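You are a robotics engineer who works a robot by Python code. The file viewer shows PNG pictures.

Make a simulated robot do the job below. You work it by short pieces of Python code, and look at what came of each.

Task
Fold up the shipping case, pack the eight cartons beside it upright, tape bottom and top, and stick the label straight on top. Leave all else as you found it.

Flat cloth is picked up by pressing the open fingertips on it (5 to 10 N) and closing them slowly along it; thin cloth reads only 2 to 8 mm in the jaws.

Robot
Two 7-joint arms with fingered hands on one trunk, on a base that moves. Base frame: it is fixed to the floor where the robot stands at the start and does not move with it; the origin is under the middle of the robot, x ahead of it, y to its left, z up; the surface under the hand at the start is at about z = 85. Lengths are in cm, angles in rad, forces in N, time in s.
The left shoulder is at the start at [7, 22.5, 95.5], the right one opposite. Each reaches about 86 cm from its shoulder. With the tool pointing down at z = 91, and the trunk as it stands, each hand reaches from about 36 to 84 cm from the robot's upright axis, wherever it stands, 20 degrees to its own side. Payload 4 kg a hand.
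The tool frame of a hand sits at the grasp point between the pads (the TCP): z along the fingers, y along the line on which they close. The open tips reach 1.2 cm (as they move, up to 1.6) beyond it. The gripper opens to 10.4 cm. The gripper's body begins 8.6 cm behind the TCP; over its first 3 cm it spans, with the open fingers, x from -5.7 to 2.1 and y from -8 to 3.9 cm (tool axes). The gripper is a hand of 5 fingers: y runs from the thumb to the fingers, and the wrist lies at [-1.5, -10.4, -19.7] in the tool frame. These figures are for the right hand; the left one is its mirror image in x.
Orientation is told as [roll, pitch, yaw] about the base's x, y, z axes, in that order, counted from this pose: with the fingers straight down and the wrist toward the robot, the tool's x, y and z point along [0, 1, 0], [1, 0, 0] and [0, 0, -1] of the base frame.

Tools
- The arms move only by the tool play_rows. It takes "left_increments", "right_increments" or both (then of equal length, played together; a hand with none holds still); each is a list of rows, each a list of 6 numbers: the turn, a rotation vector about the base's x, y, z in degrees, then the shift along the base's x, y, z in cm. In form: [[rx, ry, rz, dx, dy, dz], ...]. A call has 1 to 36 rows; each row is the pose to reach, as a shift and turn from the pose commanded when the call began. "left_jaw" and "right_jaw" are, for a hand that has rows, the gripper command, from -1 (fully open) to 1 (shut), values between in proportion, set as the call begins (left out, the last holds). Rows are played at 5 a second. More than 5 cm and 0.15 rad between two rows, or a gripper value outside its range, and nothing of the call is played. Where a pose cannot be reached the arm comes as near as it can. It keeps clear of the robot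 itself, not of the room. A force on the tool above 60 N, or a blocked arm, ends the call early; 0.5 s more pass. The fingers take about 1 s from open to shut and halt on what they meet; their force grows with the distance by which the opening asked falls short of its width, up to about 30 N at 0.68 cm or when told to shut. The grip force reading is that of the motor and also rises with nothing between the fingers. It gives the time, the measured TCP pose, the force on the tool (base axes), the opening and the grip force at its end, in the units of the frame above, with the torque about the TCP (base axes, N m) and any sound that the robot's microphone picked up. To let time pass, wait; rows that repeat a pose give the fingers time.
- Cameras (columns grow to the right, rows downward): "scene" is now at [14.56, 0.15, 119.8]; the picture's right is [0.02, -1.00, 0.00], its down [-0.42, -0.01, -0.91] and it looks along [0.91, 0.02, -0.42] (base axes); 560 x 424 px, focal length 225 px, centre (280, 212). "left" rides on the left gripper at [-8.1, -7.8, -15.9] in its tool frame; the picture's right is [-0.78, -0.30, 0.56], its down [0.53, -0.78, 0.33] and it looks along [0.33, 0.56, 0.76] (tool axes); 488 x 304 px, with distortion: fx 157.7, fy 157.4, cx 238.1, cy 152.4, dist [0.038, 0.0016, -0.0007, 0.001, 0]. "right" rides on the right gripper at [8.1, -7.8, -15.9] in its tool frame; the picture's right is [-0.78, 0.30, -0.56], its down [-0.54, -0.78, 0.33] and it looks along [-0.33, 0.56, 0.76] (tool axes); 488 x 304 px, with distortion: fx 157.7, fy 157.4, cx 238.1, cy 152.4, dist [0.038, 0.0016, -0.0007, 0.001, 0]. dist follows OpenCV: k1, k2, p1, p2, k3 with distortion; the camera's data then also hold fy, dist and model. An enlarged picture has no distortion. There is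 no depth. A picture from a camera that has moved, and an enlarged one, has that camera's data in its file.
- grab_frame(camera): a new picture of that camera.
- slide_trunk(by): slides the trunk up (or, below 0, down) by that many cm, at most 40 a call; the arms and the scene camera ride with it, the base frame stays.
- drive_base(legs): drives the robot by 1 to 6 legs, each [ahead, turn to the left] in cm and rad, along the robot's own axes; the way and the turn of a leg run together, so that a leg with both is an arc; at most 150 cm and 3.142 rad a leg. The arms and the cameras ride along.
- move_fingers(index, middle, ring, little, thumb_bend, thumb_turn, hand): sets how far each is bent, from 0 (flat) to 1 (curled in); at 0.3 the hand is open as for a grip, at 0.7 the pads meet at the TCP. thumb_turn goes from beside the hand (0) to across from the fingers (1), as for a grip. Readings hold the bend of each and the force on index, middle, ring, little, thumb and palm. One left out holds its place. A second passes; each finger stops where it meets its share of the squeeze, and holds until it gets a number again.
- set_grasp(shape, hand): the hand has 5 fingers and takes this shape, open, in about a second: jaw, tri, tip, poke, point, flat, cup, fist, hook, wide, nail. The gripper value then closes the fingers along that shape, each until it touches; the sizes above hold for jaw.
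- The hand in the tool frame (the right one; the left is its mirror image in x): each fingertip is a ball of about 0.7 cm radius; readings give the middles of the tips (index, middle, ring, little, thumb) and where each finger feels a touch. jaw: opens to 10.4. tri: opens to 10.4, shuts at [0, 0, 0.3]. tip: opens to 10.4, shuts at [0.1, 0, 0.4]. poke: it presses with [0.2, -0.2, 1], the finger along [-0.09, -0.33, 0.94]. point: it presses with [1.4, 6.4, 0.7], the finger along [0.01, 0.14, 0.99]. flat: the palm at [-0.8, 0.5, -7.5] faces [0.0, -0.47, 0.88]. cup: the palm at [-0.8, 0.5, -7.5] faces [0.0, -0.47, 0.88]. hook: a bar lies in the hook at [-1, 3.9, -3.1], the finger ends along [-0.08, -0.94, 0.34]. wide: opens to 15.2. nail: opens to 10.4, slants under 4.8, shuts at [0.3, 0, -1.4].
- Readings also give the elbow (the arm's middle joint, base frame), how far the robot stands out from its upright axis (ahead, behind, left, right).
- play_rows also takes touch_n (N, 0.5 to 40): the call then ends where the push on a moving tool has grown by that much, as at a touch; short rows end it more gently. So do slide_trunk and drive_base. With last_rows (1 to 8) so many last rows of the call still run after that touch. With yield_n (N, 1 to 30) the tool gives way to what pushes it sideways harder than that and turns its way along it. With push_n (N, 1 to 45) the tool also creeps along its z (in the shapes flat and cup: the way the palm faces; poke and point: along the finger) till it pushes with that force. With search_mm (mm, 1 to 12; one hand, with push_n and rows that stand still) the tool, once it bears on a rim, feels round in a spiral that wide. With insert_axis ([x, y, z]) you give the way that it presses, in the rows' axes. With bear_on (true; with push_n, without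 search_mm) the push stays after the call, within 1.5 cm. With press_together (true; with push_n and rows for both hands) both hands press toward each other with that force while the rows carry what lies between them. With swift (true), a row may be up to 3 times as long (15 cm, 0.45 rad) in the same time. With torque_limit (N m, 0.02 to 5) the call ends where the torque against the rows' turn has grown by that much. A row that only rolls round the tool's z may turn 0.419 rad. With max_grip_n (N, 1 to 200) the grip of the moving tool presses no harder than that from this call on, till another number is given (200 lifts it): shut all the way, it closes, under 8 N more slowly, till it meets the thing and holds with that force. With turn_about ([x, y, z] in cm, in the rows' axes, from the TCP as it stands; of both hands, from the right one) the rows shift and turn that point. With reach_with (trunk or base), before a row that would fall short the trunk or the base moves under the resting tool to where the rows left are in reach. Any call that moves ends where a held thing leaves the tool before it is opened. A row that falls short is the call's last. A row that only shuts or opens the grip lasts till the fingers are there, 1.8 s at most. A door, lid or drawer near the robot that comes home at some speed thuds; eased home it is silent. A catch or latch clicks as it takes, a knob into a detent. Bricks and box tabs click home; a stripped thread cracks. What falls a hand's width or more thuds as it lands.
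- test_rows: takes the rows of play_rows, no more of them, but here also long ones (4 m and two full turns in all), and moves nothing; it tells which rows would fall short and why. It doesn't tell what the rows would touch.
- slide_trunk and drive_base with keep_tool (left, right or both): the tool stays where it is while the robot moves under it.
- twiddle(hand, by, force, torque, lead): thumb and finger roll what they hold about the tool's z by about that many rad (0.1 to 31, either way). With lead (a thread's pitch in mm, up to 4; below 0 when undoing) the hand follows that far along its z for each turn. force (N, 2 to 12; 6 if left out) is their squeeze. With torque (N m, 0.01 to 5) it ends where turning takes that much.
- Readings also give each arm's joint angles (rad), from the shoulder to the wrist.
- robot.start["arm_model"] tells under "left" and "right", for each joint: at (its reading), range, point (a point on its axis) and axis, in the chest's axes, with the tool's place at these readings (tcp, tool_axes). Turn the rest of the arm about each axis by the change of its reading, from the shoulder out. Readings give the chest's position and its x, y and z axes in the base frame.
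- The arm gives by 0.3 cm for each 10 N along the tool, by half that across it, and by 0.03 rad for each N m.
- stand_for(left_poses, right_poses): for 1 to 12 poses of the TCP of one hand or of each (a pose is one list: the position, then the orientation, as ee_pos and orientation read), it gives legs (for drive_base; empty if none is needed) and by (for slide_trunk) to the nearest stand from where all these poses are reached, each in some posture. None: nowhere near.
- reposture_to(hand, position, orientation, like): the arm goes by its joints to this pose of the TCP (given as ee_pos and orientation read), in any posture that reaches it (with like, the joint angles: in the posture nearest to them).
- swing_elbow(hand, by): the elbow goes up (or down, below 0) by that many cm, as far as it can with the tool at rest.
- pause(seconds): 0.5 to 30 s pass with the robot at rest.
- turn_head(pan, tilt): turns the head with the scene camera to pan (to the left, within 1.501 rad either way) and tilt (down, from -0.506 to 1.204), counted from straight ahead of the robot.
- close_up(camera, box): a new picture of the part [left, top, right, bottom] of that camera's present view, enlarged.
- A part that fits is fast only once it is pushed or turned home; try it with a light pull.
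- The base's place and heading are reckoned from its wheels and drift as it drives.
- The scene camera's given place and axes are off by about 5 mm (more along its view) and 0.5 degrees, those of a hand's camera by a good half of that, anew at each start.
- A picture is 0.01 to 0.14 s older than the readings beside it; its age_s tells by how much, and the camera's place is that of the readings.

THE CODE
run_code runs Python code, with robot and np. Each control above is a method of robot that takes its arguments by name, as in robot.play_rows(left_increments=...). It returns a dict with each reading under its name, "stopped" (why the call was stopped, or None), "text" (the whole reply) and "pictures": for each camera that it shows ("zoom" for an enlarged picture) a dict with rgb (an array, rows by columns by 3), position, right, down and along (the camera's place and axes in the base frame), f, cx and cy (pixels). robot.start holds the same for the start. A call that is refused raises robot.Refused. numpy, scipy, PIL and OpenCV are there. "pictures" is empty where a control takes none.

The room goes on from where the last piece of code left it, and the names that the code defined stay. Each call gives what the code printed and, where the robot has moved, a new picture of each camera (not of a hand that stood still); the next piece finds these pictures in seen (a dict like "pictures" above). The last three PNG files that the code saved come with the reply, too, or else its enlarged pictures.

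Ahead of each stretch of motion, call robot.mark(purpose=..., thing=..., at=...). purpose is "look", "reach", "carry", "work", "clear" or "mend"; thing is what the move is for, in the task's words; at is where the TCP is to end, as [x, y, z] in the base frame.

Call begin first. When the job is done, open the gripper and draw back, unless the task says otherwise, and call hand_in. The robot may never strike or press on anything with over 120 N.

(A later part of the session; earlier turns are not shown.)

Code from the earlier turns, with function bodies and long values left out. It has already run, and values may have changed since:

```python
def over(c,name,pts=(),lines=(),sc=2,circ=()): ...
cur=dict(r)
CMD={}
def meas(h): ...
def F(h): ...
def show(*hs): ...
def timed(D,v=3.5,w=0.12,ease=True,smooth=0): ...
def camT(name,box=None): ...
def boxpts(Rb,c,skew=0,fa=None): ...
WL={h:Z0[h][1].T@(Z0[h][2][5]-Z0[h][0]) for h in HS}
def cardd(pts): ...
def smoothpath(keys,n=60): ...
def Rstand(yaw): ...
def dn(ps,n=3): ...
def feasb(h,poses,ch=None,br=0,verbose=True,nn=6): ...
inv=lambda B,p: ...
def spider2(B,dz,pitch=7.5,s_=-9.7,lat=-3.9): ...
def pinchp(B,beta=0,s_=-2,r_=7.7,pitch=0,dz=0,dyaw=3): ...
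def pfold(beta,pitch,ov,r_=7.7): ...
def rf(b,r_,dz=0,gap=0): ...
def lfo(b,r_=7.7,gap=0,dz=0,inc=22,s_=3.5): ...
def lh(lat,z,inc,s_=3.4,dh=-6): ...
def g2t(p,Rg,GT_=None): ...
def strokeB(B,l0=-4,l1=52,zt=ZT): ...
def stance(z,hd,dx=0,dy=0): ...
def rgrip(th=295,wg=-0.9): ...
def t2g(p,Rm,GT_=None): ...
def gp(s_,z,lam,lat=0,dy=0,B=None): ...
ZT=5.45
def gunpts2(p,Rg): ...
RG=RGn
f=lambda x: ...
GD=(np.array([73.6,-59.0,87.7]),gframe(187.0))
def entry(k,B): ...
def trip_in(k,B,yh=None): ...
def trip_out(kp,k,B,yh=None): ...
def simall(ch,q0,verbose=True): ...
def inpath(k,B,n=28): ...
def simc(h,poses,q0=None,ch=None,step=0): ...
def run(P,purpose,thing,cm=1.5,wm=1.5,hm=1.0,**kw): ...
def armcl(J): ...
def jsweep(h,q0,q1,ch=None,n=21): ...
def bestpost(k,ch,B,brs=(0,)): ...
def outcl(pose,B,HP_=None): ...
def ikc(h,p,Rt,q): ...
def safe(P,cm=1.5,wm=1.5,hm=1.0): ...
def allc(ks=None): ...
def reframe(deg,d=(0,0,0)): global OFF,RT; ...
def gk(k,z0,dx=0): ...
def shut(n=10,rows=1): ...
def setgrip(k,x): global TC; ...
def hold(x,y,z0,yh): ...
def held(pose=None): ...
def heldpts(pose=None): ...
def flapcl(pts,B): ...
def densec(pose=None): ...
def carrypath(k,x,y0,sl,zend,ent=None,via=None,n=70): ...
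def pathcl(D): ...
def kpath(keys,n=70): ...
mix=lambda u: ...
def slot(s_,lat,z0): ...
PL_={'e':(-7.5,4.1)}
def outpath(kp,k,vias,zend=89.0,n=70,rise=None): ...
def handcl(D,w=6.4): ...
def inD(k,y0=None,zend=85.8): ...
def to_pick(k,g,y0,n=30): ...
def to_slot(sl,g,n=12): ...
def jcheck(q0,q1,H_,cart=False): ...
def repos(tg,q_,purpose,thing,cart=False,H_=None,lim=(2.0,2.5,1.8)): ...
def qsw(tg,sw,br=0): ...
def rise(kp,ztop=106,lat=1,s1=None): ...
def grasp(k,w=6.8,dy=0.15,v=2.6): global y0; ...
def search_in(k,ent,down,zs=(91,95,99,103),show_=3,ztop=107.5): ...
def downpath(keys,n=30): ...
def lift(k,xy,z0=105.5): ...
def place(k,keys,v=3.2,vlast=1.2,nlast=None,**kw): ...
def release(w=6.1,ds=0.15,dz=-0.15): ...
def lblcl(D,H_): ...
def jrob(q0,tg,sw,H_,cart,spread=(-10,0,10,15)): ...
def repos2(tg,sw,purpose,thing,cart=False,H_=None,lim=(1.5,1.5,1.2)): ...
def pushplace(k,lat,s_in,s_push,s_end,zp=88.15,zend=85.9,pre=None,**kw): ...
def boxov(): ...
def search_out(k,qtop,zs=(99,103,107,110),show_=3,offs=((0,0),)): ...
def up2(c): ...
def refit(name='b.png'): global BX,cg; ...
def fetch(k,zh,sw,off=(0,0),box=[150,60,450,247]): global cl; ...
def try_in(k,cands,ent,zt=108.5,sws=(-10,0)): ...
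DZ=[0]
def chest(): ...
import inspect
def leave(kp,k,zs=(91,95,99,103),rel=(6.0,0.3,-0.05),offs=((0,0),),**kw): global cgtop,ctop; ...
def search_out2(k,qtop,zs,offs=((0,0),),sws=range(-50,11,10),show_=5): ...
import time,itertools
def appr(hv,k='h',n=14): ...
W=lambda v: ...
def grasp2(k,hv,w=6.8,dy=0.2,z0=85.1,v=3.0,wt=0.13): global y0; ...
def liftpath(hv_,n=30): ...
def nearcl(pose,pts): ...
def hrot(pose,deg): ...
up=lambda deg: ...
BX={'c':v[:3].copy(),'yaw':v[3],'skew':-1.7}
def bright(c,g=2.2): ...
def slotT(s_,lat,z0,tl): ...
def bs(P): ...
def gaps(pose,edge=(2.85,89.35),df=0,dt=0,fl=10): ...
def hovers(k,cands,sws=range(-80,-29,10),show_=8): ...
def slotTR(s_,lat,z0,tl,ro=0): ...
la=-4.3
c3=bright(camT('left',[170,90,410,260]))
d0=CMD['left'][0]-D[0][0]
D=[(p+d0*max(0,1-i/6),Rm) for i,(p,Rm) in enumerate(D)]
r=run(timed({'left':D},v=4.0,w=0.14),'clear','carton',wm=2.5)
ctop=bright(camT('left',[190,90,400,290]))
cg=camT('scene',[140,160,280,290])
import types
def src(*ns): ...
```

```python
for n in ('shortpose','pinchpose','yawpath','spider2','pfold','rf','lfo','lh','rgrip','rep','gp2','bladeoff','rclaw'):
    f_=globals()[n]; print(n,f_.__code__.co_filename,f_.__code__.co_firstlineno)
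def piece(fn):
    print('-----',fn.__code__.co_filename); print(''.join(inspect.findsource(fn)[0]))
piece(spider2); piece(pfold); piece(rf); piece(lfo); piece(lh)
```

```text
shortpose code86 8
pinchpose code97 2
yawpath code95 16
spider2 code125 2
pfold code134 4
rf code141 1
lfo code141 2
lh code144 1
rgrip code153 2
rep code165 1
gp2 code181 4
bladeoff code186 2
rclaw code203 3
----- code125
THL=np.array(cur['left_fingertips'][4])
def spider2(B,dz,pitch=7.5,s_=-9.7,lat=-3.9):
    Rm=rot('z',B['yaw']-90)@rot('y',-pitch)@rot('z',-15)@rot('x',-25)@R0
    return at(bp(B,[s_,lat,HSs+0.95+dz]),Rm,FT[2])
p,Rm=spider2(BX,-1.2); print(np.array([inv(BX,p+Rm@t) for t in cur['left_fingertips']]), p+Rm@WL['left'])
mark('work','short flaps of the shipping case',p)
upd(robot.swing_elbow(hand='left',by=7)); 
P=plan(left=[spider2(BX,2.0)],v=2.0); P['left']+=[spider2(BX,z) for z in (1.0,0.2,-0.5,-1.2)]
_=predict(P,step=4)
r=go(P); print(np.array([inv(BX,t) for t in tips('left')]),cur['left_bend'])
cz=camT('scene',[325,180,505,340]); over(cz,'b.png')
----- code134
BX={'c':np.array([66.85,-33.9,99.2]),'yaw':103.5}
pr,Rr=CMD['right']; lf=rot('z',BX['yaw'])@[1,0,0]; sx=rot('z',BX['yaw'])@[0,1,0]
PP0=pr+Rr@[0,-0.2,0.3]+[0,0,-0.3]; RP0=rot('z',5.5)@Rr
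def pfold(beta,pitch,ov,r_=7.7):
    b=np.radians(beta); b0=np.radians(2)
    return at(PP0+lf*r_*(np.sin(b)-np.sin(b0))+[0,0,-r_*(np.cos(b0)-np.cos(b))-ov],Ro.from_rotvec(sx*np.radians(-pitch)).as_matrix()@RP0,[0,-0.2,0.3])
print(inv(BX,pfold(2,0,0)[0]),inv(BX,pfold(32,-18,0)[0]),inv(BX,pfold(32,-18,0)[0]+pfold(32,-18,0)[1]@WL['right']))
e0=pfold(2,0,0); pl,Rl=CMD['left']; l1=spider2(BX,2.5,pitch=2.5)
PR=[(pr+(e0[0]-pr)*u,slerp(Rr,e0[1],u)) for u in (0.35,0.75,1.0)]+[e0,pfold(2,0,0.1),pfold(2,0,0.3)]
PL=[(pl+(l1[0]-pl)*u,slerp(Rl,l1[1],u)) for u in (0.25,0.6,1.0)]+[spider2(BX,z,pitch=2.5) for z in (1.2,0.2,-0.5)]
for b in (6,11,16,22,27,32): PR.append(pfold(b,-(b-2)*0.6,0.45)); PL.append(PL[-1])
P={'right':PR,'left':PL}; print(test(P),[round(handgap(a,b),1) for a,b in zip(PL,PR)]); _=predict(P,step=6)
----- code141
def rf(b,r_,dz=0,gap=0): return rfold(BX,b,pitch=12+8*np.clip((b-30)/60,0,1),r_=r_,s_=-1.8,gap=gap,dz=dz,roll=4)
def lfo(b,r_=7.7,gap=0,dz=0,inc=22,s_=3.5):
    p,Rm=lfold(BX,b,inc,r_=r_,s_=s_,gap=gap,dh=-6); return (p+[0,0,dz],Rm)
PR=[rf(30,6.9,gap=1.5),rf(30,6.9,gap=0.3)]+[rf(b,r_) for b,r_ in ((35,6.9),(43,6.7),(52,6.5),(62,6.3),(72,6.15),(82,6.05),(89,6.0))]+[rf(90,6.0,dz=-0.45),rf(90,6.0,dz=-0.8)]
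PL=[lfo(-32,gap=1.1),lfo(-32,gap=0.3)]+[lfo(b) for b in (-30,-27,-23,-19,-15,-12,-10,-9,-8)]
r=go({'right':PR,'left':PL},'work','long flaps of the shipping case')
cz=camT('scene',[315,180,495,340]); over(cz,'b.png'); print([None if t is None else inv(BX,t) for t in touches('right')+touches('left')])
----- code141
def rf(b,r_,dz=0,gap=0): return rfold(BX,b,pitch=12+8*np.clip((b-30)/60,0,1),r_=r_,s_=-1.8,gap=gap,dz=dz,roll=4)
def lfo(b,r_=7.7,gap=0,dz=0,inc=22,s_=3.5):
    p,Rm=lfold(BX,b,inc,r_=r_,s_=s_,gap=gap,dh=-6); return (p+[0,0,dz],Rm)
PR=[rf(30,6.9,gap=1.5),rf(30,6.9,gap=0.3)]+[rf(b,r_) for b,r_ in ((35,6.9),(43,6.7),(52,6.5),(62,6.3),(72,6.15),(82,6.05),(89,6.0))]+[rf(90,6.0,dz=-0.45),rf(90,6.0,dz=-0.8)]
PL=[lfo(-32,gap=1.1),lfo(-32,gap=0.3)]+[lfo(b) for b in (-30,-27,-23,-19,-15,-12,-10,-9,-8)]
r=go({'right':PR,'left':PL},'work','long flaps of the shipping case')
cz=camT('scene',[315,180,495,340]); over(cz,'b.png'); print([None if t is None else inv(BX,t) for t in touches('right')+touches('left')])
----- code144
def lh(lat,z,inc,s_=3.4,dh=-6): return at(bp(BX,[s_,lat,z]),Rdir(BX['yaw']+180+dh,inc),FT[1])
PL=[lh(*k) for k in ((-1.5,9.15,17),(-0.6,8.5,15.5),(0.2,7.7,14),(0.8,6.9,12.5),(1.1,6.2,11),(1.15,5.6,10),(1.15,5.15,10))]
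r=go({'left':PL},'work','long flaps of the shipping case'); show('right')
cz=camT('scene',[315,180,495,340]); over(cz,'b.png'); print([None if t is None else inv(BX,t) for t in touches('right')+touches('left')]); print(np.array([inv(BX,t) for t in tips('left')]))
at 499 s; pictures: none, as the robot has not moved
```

```python
import linecache
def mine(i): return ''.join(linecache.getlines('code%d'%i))
def moved(t): return any(w in t for w in ('go(','play(','move_fingers','set_grasp','slide_trunk','drive_base','reposture','swing_elbow'))
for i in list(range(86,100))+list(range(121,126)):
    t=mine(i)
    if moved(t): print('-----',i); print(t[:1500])
```

```text
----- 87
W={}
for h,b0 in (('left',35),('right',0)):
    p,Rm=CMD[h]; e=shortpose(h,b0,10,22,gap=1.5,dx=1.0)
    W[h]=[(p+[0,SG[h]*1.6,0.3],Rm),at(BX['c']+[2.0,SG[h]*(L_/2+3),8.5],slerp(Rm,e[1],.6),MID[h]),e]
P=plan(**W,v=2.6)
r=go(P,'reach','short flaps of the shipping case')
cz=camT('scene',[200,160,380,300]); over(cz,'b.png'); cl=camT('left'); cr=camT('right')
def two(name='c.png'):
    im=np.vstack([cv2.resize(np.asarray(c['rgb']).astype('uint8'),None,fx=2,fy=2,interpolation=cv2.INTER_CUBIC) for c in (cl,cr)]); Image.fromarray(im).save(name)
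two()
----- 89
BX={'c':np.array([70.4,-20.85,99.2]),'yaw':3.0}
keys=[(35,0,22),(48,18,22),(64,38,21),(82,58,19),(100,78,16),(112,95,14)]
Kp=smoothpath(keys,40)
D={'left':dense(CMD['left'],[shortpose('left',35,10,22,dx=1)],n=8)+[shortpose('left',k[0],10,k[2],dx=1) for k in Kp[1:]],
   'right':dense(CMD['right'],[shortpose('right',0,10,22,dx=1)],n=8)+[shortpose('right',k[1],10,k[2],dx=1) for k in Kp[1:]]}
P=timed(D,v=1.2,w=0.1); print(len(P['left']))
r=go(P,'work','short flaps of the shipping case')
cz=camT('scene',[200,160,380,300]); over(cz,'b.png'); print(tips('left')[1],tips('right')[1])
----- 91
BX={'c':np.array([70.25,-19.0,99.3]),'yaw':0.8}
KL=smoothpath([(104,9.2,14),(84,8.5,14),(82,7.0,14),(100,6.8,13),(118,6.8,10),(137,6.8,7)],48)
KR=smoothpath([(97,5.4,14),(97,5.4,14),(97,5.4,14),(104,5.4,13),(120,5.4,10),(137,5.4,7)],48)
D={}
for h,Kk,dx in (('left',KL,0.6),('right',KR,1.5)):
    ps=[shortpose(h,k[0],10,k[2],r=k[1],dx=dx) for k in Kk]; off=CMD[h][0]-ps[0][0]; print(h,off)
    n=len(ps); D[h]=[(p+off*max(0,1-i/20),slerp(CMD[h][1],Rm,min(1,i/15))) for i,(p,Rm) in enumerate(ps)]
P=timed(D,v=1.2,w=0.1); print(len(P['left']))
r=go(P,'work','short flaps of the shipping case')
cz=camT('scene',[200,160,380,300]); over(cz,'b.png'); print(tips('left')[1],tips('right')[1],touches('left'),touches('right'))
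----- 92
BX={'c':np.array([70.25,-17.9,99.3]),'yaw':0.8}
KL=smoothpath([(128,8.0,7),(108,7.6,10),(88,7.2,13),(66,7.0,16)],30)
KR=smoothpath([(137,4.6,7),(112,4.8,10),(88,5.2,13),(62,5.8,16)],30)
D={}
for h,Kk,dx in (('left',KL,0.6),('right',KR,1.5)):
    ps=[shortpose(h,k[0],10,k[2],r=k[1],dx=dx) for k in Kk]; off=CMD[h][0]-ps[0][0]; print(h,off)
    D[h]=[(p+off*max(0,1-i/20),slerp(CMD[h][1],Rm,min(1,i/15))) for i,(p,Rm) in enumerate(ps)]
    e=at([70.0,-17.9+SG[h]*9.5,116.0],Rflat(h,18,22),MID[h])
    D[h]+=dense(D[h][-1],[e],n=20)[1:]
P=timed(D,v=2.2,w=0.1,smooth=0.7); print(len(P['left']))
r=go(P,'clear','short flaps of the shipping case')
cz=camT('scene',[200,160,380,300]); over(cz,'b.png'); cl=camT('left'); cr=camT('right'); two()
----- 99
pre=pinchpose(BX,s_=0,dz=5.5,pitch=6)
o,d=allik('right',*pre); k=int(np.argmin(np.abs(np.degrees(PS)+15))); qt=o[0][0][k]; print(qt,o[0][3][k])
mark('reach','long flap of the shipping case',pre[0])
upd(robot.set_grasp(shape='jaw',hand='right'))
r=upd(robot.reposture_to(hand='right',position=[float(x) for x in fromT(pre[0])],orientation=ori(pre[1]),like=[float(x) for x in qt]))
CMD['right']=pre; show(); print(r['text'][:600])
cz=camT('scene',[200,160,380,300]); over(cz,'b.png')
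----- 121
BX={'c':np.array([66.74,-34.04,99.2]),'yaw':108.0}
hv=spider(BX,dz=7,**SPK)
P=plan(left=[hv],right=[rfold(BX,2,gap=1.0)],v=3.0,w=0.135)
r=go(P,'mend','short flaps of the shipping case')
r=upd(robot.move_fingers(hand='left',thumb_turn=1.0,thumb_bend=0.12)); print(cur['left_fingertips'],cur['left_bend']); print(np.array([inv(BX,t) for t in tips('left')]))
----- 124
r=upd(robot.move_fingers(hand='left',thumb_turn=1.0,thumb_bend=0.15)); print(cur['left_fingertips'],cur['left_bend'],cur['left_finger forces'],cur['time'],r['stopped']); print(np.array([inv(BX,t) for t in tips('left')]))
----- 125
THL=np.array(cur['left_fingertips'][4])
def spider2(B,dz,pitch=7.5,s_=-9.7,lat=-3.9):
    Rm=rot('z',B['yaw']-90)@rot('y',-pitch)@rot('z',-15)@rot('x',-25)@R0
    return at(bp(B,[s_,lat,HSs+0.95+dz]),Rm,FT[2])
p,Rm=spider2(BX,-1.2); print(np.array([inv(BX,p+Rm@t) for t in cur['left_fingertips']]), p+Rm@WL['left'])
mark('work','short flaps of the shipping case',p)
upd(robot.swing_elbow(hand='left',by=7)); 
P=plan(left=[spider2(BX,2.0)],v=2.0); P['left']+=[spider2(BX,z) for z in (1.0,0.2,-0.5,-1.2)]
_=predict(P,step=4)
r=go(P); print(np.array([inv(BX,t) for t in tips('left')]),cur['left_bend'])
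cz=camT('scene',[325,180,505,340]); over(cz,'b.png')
at 499 s; pictures: none, as the robot has not moved
```

```python
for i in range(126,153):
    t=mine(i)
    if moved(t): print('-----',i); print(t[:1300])
```

```text
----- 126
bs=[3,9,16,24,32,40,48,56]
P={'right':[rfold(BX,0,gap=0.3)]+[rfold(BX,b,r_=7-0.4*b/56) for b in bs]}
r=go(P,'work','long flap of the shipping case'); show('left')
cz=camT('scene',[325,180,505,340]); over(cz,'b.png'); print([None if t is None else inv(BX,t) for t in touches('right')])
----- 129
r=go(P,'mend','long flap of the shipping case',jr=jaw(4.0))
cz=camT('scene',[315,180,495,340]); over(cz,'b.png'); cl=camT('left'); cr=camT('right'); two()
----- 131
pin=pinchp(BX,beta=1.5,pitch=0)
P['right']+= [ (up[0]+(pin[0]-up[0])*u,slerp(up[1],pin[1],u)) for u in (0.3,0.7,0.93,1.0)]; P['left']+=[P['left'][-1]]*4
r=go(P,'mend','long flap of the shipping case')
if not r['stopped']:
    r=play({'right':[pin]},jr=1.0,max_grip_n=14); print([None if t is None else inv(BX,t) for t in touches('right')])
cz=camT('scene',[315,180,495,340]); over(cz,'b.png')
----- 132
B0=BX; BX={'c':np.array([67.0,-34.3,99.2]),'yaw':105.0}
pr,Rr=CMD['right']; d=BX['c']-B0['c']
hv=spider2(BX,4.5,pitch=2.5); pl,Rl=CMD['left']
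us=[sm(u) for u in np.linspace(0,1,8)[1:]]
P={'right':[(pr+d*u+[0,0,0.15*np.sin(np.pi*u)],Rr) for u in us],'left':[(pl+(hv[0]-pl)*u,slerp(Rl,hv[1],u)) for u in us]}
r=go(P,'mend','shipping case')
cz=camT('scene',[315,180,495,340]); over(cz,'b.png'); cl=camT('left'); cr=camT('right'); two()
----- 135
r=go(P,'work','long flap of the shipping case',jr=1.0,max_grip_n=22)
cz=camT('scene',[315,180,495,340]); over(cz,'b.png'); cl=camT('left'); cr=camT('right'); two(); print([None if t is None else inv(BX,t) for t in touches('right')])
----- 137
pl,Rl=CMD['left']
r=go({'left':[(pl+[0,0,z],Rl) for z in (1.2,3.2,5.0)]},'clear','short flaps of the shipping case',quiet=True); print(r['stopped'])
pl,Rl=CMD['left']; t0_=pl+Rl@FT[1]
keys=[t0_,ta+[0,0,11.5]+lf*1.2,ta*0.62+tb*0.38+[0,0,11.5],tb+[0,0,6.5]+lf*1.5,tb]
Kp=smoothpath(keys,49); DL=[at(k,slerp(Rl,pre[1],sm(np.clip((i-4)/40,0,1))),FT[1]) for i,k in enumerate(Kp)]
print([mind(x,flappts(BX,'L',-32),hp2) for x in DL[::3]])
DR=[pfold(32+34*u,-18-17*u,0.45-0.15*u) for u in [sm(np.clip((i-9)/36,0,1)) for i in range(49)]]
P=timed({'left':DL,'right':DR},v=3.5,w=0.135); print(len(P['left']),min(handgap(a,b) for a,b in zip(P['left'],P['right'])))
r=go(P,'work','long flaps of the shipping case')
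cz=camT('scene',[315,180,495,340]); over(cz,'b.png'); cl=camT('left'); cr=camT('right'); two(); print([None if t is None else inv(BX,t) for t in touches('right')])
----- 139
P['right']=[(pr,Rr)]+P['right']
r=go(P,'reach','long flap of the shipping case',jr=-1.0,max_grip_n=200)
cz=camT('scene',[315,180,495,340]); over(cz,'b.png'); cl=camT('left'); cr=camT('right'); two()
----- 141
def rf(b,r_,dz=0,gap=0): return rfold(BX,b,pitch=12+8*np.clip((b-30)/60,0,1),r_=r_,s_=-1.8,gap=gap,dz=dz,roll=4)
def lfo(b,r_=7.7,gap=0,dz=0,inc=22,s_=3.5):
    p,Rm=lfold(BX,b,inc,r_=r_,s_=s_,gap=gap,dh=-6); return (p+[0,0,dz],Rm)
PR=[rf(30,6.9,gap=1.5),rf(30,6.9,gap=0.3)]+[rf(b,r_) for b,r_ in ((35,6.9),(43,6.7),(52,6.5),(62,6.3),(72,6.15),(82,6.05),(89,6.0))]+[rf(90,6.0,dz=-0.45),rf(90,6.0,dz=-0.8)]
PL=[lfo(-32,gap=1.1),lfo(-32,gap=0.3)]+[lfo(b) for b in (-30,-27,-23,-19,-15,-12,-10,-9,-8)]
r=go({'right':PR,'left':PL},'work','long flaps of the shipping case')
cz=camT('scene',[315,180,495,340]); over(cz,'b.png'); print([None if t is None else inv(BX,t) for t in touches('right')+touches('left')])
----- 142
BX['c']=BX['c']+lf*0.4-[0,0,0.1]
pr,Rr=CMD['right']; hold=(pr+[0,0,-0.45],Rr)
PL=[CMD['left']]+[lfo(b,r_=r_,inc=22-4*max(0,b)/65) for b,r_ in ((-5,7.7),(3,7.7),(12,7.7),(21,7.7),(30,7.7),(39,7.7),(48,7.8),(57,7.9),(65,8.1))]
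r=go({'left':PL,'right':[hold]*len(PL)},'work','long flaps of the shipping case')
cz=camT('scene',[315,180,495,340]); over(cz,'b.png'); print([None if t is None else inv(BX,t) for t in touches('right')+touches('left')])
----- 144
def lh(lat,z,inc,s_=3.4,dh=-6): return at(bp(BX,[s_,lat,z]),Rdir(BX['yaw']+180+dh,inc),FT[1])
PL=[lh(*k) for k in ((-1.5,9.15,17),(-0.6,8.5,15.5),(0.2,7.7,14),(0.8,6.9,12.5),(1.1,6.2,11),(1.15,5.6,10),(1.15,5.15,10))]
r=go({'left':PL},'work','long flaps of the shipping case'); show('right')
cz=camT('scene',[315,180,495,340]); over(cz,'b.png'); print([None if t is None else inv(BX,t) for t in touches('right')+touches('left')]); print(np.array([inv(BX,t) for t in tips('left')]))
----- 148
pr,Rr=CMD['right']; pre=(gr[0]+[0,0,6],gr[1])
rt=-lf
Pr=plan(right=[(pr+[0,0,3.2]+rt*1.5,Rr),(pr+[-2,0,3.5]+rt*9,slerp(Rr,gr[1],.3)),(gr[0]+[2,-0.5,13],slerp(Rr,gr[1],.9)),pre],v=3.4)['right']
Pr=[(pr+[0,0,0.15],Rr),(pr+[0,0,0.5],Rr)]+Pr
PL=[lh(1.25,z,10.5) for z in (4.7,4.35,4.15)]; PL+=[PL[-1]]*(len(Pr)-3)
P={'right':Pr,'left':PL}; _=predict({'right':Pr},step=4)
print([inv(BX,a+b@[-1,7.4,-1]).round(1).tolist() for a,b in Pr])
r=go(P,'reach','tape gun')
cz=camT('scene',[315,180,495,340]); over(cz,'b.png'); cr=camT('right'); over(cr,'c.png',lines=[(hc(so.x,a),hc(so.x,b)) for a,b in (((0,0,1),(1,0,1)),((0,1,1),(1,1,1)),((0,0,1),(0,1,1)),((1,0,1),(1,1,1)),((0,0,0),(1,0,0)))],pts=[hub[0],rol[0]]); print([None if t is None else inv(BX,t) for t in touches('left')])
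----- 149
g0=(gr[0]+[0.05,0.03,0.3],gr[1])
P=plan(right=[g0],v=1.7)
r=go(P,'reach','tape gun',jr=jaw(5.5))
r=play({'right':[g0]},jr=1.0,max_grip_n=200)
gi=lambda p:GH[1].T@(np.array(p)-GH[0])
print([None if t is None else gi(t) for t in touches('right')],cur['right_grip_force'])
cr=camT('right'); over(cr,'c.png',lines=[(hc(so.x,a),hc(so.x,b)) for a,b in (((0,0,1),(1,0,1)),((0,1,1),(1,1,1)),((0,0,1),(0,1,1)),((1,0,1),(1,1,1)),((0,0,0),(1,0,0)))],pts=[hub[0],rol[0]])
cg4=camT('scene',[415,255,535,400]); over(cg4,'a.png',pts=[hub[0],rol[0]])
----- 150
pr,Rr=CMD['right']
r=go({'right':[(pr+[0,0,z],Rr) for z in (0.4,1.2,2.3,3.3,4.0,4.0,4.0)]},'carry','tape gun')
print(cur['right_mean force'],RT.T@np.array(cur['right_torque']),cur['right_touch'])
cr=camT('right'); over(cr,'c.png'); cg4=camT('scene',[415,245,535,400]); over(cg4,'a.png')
at 499 s; pictures: none, as the robot has not moved
```

```python
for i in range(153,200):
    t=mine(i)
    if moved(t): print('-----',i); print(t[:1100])
```

```text
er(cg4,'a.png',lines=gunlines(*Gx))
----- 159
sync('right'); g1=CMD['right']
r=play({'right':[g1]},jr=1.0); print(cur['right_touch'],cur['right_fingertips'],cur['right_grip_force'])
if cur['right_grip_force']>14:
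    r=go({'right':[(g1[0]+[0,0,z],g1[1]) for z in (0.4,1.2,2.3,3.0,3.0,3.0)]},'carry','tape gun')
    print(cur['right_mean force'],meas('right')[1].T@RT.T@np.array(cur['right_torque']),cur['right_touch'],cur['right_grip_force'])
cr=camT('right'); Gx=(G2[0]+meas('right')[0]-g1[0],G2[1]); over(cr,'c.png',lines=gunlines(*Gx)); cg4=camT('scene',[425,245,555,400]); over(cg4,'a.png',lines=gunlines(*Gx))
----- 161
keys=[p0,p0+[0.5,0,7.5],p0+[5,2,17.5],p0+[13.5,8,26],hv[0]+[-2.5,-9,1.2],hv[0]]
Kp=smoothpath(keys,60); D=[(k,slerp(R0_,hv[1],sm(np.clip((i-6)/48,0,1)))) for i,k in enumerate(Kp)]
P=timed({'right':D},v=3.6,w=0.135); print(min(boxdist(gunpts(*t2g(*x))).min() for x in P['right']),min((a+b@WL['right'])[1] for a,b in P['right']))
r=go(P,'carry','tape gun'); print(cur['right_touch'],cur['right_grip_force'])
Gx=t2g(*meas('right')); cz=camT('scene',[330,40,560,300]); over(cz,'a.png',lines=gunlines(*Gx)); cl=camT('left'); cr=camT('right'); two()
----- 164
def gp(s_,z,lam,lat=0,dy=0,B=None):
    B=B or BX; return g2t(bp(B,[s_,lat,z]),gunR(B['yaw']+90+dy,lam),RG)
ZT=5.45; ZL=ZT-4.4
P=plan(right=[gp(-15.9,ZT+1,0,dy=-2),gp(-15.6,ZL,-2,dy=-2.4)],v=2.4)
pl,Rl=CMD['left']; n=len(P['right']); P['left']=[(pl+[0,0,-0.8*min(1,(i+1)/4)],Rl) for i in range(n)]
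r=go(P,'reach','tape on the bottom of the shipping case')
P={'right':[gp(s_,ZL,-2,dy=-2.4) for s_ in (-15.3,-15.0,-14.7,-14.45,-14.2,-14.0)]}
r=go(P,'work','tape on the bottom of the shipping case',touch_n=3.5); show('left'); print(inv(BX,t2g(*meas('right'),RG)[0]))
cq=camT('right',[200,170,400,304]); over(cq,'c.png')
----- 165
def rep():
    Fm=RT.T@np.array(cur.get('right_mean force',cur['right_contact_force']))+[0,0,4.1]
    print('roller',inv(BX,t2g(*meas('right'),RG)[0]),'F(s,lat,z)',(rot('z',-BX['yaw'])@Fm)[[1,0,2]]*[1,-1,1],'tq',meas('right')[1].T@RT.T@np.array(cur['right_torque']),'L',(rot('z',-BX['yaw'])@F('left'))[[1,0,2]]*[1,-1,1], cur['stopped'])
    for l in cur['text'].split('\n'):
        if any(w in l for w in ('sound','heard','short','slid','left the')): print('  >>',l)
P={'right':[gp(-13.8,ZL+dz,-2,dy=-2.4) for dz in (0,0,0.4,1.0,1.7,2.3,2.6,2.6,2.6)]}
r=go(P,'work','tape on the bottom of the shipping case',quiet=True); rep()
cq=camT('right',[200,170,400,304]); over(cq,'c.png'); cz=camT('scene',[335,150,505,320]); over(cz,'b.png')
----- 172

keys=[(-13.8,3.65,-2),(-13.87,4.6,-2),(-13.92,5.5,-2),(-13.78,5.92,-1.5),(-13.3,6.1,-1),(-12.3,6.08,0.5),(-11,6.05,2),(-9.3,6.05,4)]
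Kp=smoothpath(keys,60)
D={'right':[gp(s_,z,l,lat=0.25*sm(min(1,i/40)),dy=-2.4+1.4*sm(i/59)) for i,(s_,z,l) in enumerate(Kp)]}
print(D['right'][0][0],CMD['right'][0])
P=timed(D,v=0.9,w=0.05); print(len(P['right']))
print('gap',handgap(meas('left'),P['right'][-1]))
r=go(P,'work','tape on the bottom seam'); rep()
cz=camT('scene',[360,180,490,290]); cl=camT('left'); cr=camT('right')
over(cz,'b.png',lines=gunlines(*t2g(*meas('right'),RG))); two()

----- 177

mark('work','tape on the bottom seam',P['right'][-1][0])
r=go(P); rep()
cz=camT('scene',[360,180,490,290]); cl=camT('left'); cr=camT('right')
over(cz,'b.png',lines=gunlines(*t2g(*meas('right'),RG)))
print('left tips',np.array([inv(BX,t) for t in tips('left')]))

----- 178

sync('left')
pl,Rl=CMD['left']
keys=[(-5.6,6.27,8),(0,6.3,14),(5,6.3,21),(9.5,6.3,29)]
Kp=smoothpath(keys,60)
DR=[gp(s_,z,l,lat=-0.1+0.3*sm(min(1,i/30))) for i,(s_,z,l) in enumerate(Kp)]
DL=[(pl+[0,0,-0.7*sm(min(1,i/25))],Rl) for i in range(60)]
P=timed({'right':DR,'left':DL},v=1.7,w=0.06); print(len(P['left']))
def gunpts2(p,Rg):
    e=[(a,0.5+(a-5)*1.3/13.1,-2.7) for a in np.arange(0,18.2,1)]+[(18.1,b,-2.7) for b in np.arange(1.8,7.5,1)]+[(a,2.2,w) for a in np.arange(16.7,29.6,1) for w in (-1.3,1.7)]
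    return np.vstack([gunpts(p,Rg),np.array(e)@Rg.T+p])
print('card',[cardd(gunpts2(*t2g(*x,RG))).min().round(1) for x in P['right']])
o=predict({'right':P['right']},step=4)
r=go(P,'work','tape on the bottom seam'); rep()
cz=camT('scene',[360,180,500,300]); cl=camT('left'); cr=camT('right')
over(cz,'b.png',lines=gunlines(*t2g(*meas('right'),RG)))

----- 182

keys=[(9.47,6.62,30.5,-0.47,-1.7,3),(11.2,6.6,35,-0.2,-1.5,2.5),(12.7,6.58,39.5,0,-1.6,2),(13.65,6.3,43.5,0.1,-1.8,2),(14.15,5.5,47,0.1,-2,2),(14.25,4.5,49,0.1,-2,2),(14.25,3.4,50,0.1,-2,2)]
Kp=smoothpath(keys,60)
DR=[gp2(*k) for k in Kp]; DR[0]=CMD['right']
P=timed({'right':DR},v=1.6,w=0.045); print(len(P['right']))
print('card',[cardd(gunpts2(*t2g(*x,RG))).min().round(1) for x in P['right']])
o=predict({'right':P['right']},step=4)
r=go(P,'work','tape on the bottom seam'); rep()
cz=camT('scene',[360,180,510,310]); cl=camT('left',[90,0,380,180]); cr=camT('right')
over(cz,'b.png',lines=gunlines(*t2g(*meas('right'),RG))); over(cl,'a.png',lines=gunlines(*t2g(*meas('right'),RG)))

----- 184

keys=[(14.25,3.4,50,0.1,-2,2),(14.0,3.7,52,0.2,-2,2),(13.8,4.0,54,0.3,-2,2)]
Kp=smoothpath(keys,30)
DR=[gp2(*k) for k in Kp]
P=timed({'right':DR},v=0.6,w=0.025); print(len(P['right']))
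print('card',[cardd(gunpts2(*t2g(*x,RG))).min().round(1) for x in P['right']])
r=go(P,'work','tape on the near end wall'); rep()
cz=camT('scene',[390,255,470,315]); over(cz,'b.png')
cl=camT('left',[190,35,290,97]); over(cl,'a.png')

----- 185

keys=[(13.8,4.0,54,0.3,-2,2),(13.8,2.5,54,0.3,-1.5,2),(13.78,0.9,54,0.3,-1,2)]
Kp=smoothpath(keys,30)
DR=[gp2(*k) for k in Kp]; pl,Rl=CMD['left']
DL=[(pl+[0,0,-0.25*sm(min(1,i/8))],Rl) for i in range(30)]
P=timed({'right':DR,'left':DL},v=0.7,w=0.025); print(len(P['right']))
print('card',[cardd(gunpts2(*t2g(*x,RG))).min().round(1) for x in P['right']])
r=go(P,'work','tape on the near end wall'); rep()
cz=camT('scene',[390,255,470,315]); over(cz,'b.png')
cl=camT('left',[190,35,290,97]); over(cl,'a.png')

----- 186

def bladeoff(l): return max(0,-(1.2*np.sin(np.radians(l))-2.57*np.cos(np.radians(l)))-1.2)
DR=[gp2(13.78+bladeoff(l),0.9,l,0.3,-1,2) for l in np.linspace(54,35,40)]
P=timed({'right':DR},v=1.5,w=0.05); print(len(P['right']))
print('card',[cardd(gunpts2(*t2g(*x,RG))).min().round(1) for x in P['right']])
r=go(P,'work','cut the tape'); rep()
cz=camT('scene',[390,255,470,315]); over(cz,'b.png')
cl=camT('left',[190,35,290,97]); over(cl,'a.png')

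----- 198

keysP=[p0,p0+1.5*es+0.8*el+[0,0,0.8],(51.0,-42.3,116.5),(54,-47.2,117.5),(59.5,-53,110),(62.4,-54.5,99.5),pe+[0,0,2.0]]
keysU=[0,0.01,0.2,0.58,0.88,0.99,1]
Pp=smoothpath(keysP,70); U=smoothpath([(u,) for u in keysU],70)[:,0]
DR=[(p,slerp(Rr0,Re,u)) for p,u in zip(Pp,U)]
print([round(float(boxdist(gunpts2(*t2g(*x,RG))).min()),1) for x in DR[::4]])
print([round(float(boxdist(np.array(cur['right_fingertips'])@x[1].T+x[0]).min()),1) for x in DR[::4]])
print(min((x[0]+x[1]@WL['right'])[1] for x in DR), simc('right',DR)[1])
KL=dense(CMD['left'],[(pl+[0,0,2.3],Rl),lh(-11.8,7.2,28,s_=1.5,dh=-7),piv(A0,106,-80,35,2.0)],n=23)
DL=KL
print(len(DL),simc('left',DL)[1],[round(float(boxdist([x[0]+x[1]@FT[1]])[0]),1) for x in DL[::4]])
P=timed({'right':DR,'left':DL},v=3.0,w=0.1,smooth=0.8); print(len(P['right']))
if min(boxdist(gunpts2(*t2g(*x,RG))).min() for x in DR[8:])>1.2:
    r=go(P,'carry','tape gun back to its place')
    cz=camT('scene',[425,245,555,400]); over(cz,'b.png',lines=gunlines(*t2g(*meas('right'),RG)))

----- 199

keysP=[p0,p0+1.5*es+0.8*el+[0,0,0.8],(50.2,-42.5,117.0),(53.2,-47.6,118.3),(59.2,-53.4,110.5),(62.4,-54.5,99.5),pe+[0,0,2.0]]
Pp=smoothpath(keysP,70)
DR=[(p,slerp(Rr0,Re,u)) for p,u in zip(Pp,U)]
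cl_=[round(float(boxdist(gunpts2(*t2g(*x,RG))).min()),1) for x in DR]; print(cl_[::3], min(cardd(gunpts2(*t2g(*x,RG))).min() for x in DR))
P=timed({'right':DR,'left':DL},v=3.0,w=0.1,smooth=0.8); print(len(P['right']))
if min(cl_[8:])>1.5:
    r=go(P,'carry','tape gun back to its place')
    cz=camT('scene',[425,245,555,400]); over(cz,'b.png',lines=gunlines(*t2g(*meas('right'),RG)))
at 499 s; pictures: none, as the robot has not moved
```

```python
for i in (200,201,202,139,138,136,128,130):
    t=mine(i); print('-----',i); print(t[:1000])
for n in ('FT','JM','THL','MID','SG','WL','HANDP','HANDR','HUB','GD','GH','GP','cc0','FLAT','SE','RR','ZT','HL','HSs','FL','TK','L_','W_','LBL'): print(n,globals().get(n))
print(chest(),DZ)
```

```text
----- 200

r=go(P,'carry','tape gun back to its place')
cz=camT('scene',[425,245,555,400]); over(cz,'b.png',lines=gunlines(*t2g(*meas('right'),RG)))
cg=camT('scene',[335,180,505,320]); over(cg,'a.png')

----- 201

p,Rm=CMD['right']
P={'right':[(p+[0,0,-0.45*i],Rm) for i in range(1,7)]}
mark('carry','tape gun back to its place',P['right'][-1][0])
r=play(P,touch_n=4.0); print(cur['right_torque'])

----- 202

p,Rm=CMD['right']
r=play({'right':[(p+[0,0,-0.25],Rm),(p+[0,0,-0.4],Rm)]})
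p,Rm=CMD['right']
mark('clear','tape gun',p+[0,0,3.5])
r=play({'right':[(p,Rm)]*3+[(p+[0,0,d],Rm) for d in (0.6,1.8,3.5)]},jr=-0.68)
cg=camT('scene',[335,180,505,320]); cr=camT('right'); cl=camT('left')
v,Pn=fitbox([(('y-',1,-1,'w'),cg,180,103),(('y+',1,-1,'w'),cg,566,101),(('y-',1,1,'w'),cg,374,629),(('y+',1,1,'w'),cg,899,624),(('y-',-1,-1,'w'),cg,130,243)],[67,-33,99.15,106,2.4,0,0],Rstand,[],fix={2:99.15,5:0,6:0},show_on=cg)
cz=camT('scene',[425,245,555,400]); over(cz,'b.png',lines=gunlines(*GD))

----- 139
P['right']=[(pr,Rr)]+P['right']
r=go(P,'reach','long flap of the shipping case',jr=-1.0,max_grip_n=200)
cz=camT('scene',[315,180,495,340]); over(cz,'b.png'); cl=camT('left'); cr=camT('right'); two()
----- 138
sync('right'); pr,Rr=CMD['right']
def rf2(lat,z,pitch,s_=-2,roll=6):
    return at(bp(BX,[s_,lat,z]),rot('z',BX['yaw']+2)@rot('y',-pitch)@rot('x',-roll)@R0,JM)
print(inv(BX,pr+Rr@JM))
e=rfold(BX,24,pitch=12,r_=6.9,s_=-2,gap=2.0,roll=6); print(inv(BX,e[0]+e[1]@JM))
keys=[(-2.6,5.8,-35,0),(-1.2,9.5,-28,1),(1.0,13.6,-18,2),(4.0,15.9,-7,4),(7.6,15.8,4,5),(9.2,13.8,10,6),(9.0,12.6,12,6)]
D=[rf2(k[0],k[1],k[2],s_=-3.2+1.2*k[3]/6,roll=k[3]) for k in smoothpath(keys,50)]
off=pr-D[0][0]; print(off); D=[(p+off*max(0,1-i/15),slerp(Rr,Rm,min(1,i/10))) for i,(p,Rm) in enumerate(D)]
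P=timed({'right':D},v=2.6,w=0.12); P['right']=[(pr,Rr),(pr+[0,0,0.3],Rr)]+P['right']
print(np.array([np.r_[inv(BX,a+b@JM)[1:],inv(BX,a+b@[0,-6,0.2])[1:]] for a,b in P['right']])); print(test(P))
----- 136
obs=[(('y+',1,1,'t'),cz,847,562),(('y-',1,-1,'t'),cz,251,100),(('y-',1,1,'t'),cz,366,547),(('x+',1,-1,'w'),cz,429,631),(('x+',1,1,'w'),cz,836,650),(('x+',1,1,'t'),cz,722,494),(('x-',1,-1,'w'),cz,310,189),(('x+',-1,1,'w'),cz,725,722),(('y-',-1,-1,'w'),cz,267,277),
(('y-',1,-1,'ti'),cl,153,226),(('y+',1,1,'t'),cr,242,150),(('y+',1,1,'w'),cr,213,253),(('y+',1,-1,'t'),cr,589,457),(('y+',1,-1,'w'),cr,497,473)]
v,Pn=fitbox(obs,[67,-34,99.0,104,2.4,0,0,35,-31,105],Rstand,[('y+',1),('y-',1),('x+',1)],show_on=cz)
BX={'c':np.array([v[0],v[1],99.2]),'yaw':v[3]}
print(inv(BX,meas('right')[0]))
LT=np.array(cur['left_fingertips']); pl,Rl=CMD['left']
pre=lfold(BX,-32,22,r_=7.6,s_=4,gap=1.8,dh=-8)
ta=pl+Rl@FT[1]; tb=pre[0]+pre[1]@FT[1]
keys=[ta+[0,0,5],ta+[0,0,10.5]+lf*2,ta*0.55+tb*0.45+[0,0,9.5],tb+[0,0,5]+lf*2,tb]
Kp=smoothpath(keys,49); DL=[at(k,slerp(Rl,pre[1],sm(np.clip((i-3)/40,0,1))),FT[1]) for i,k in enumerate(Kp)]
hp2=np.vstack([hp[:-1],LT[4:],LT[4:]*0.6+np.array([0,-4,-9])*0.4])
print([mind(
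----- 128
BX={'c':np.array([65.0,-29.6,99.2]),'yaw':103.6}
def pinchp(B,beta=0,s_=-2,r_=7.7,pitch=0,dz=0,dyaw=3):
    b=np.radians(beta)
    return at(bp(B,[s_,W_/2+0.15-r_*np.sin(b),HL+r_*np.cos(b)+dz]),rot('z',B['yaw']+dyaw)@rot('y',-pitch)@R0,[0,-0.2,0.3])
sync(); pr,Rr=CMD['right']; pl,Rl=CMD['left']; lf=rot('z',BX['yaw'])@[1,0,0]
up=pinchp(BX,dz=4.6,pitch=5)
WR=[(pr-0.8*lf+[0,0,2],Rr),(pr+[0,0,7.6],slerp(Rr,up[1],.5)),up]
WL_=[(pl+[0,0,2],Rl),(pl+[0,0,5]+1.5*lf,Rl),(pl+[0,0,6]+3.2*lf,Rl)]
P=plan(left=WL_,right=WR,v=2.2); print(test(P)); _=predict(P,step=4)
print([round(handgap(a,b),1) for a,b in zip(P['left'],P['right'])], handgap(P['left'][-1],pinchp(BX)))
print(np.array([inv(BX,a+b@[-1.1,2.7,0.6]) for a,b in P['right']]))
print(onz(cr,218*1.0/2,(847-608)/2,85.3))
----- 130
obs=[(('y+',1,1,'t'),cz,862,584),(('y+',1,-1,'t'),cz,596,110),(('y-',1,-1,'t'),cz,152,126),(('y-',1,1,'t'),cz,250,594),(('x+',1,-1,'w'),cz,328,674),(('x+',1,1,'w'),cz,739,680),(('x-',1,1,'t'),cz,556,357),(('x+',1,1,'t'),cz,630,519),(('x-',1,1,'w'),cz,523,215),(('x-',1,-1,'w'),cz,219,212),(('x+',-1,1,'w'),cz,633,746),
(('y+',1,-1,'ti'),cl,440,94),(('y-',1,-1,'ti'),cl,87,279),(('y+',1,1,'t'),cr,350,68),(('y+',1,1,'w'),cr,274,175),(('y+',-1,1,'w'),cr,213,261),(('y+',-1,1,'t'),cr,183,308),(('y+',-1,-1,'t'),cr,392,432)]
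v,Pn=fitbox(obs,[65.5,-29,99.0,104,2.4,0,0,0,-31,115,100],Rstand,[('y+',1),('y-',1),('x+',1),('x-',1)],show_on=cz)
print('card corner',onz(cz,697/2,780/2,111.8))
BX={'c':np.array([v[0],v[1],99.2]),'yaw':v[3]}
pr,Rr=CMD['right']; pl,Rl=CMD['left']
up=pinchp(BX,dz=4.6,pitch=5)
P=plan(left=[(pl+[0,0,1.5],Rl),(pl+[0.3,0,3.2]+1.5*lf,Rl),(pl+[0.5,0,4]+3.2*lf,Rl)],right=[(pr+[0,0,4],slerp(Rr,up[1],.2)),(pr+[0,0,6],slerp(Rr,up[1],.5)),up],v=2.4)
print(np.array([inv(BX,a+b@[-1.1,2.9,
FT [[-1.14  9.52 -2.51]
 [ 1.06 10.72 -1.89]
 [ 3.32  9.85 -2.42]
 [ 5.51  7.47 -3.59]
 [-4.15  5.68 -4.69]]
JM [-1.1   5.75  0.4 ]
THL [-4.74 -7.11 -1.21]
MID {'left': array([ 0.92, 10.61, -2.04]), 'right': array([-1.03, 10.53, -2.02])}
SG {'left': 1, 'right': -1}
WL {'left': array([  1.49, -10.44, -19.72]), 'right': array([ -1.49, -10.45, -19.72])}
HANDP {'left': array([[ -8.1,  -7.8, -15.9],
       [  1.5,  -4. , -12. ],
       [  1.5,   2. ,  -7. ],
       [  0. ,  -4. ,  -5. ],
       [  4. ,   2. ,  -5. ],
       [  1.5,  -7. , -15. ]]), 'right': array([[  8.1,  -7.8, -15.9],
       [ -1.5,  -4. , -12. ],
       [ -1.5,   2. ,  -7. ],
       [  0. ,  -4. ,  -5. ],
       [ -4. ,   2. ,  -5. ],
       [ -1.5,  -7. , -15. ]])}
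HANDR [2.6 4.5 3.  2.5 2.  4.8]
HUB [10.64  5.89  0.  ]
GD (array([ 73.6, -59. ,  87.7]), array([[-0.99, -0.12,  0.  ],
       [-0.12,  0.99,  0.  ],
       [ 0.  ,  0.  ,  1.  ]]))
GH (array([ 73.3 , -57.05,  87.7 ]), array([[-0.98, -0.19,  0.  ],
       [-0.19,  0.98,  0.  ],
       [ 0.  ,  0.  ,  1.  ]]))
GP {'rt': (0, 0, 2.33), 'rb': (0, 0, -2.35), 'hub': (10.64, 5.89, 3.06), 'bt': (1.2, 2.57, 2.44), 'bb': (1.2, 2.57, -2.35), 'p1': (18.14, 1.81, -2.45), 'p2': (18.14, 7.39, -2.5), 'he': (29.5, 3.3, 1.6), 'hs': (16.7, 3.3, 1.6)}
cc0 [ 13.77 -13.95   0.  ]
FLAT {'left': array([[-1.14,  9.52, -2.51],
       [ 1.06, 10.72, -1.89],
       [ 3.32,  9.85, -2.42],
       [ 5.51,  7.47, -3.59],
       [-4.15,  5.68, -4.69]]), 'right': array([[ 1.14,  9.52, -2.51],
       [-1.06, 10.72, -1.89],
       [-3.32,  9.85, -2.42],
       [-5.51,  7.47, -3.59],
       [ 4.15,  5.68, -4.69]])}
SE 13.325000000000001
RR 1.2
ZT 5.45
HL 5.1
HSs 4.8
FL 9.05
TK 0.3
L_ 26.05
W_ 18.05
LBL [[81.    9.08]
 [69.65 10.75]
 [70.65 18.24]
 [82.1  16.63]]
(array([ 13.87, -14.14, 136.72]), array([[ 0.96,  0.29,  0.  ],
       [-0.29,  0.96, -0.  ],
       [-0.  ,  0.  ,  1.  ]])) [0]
at 499 s; pictures: none, as the robot has not moved
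```

```python
BXnow=dict(BX); BT2={'c':np.array([67,-33.,90.45]),'yaw':104.0}
def withB(B,fn):
    global BX
    old=BX; BX=B
    try: return fn()
    finally: BX=old
def pf(B,b,pitch,ov=0): return pinchp(B,b,pitch=pitch,dz=-ov,dyaw=0)
RG0=rgrip(302,1.31)
def seqs(B):
    return {'spider':('left',[spider2(B,5,pitch=2.5),spider2(B,-0.5,pitch=2.5)]),
     'lfo':('left',dn([lfo(0,gap=1.5),lfo(30),lfo(65,8.1,inc=18),lh(1.15,5.15,10),lh(-5.6,5.6,10)],2)),
     'pinch':('right',dn([pf(B,0,0),pf(B,32,-18),pf(B,66,-35)],2)),
     'rf':('right',dn([rf(30,6.9,gap=1.5),rf(60,6.3),rf(90,6.0)],2)),
     'tape':('right',dn([g2t(*x,RG) for x in strokeB(B,l0=-2)],2))}
for nm,B in (('here',BXnow),('tape',BT2)):
    S_=withB(B,lambda:seqs(B))
    for key,(h,ps) in S_.items():
        if nm=='here' and key in ('tape','lfo','rf'): continue
        for hd in (-17,0,13.4):
            print(nm,key,hd,[(z,feasb(h,ps,stance(z,hd),0,False)) for z in (137,131,125,121)])
for hd in (0,13.4): print('gun',hd,[(z,feasb('right',[g2t(*GD,RG)],stance(z,hd),0,False)) for z in (137,131,125,121)])
```

```text
here spider -17 [(137, (8.0, 50.6)), (131, (8.0, 47.8)), (125, (8.0, 45.7)), (121, (7.3, 44.7))]
here spider 0 [(137, (8.0, 55.9)), (131, (8.0, 53.5)), (125, (8.0, 51.6)), (121, (8.0, 50.6))]
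here spider 13.4 [(137, (8.0, 60.8)), (131, (8.0, 58.5)), (125, (8.0, 56.8)), (121, (8.0, 55.9))]
here pinch -17 [(137, (-99, 75.7)), (131, (-99, 74.7)), (125, (-99, 74.1)), (121, (-99, 74.0))]
here pinch 0 [(137, (-99, 69.2)), (131, (-99, 68.1)), (125, (-99, 67.5)), (121, (-99, 67.4))]
here pinch 13.4 [(137, (-99, 63.9)), (131, (8.0, 62.7)), (125, (7.9, 62.0)), (121, (6.0, 61.9))]
tape spider -17 [(137, (4.5, 46.1)), (131, (4.5, 43.0)), (125, (4.5, 40.6)), (121, (4.5, 39.5))]
tape spider 0 [(137, (4.3, 51.8)), (131, (4.3, 49.1)), (125, (4.2, 47.0)), (121, (4.1, 46.0))]
tape spider 13.4 [(137, (2.0, 56.0)), (131, (2.4, 53.5)), (125, (2.5, 51.6)), (121, (2.5, 50.7))]
tape lfo -17 [(137, (4.8, 48.3)), (131, (5.5, 44.7)), (125, (5.9, 41.6)), (121, (4.8, 39.9))]
tape lfo 0 [(137, (3.0, 53.8)), (131, (3.6, 50.6)), (125, (3.9, 47.9)), (121, (4.0, 46.4))]
tape lfo 13.4 [(137, (1.4, 58.3)), (131, (1.2, 55.3)), (125, (2.0, 52.9)), (121, (1.6, 51.5))]
tape pinch -17 [(137, (-99, 64.2)), (131, (8.0, 63.2)), (125, (8.0, 62.7)), (121, (7.0, 62.7))]
tape pinch 0 [(137, (8.0, 57.9)), (131, (8.0, 56.8)), (125, (8.0, 56.3)), (121, (8.0, 56.3))]
tape pinch 13.4 [(137, (8.0, 53.9)), (131, (8.0, 52.7)), (125, (8.0, 52.1)), (121, (8.0, 52.1))]
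tape rf -17 [(137, (-99, 68.7)), (131, (-99, 66.6)), (125, (-99, 64.9)), (121, (-99, 64.6))]
tape rf 0 [(137, (8.0, 63.1)), (131, (8.0, 60.8)), (125, (8.0, 59.0)), (121, (7.9, 58.6))]
tape rf 13.4 [(137, (8.0, 59.8)), (131, (8.0, 57.3)), (125, (7.8, 55.4)), (121, (7.5, 55.0))]
tape tape -17 [(137, (-99, 78.4)), (131, (-99, 76.3)), (125, (-99, 74.6)), (121, (-99, 73.7))]
tape tape 0 [(137, (-99, 72.5)), (131, (-99, 70.1)), (125, (-99, 68.3)), (121, (-99, 67.3))]
tape tape 13.4 [(137, (-99, 68.6)), (131, (-99, 66.1)), (125, (-99, 64.1)), (121, (2.9, 63.1))]
gun 0 [(137, (8.0, 54.7)), (131, (8.0, 51.9)), (125, (8.0, 49.6)), (121, (7.5, 48.5))]
gun 13.4 [(137, (8.0, 52.5)), (131, (8.0, 49.6)), (125, (8.0, 47.2)), (121, (8.0, 46.0))]
at 499 s; pictures: none, as the robot has not moved
```

```python
t0=time.time()
def tapeposes(B):
    ks=[(-15.6,ZT-4.4,-2),(-13.9,ZT-4.4,-2),(-13.9,5.5,-2),(-9,6.3,4),(0,6.3,14),(9.5,6.4,29),(13.65,6.3,43.5),(13.8,4,53),(13.8,0.9,53),(14.2,0.9,35)]
    return [gp(*k_,B=B) for k_ in ks]
for cx,cy in ((67,-33),(65.5,-34)):
  B={'c':np.array([cx,cy,90.45]),'yaw':104.0}; tp=dn(tapeposes(B),2)
  print(cx,cy,'gun-card',min(cardd(gunpts2(*t2g(*x,RG))).min() for x in tp).round(1),'wristY',min((x[0]+x[1]@WL['right'])[1] for x in tp).round(1))
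  for hd,dx in ((13.4,0),(13.4,3),(18,0),(18,3),(10,4)):
    out=[]
    for z in (129,125,121):
        fr=feasb('right',tp,stance(z,hd,dx),0,False)
        fl_=[feasb('left',withB(B,lambda:[lh(1.15,5.15,10,s_,dh),lh(-5.6,5.6,10,s_,dh)]),stance(z,hd,dx),0,False)[0] for s_,dh in ((3.4,-6),(3.4,-16),(3.4,-26))]
        out.append((z,fr,fl_))
    print('  ',hd,dx,out)
print(time.time()-t0)
```

```text
67 -33 gun-card 0.9 wristY -60.4
   13.4 0 [(129, (-99, 65.4), [3.6, 2.4, 0.3]), (125, (-99, 64.1), [3.4, 3.1, 1.2]), (121, (2.9, 63.1), [3.2, 2.7, 1.8])]
   13.4 3 [(129, (5.9, 62.7), [4.6, 3.0, 1.8]), (125, (5.2, 61.4), [4.2, 3.1, 1.8]), (121, (4.3, 60.3), [4.1, 3.8, 2.6])]
   18 0 [(129, (-99, 64.2), [2.4, 0.6, -99]), (125, (3.7, 62.9), [2.7, 1.3, -1.0]), (121, (3.2, 61.9), [2.6, 1.6, -0.6])]
   18 3 [(129, (5.9, 61.5), [3.6, 1.9, 1.1]), (125, (5.0, 60.2), [3.5, 2.1, 0.4]), (121, (3.9, 59.1), [3.7, 2.7, 0.6])]
   10 4 [(129, (6.2, 62.7), [5.1, 4.2, 3.4]), (125, (5.6, 61.4), [5.0, 4.7, 3.1]), (121, (4.7, 60.3), [4.8, 3.8, 2.3])]
65.5 -34 gun-card 1.4 wristY -61.4
   13.4 0 [(129, (-99, 64.3), [3.1, 2.4, 0.6]), (125, (4.6, 63.0), [3.0, 3.2, 1.2]), (121, (4.4, 62.0), [2.7, 3.2, 1.8])]
   13.4 3 [(129, (6.8, 61.6), [4.0, 3.6, 1.9]), (125, (6.1, 60.3), [4.0, 3.2, 2.0]), (121, (5.2, 59.2), [3.7, 3.9, 2.6])]
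   18 0 [(129, (5.5, 63.2), [2.3, 0.7, -0.8]), (125, (4.9, 61.8), [2.4, 1.2, -0.7]), (121, (4.3, 60.8), [2.2, 1.8, -0.3])]
   18 3 [(129, (6.6, 60.5), [3.3, 1.9, 1.4]), (125, (5.7, 59.1), [3.3, 1.9, 0.6]), (121, (4.7, 58.0), [3.1, 2.5, 0.5])]
   10 4 [(129, (7.2, 61.6), [4.0, 4.7, 3.5]), (125, (6.2, 60.3), [3.7, 4.4, 3.2]), (121, (5.6, 59.2), [3.4, 4.2, 2.4])]
5.319752216339111
at 499 s; pictures: none, as the robot has not moved
```

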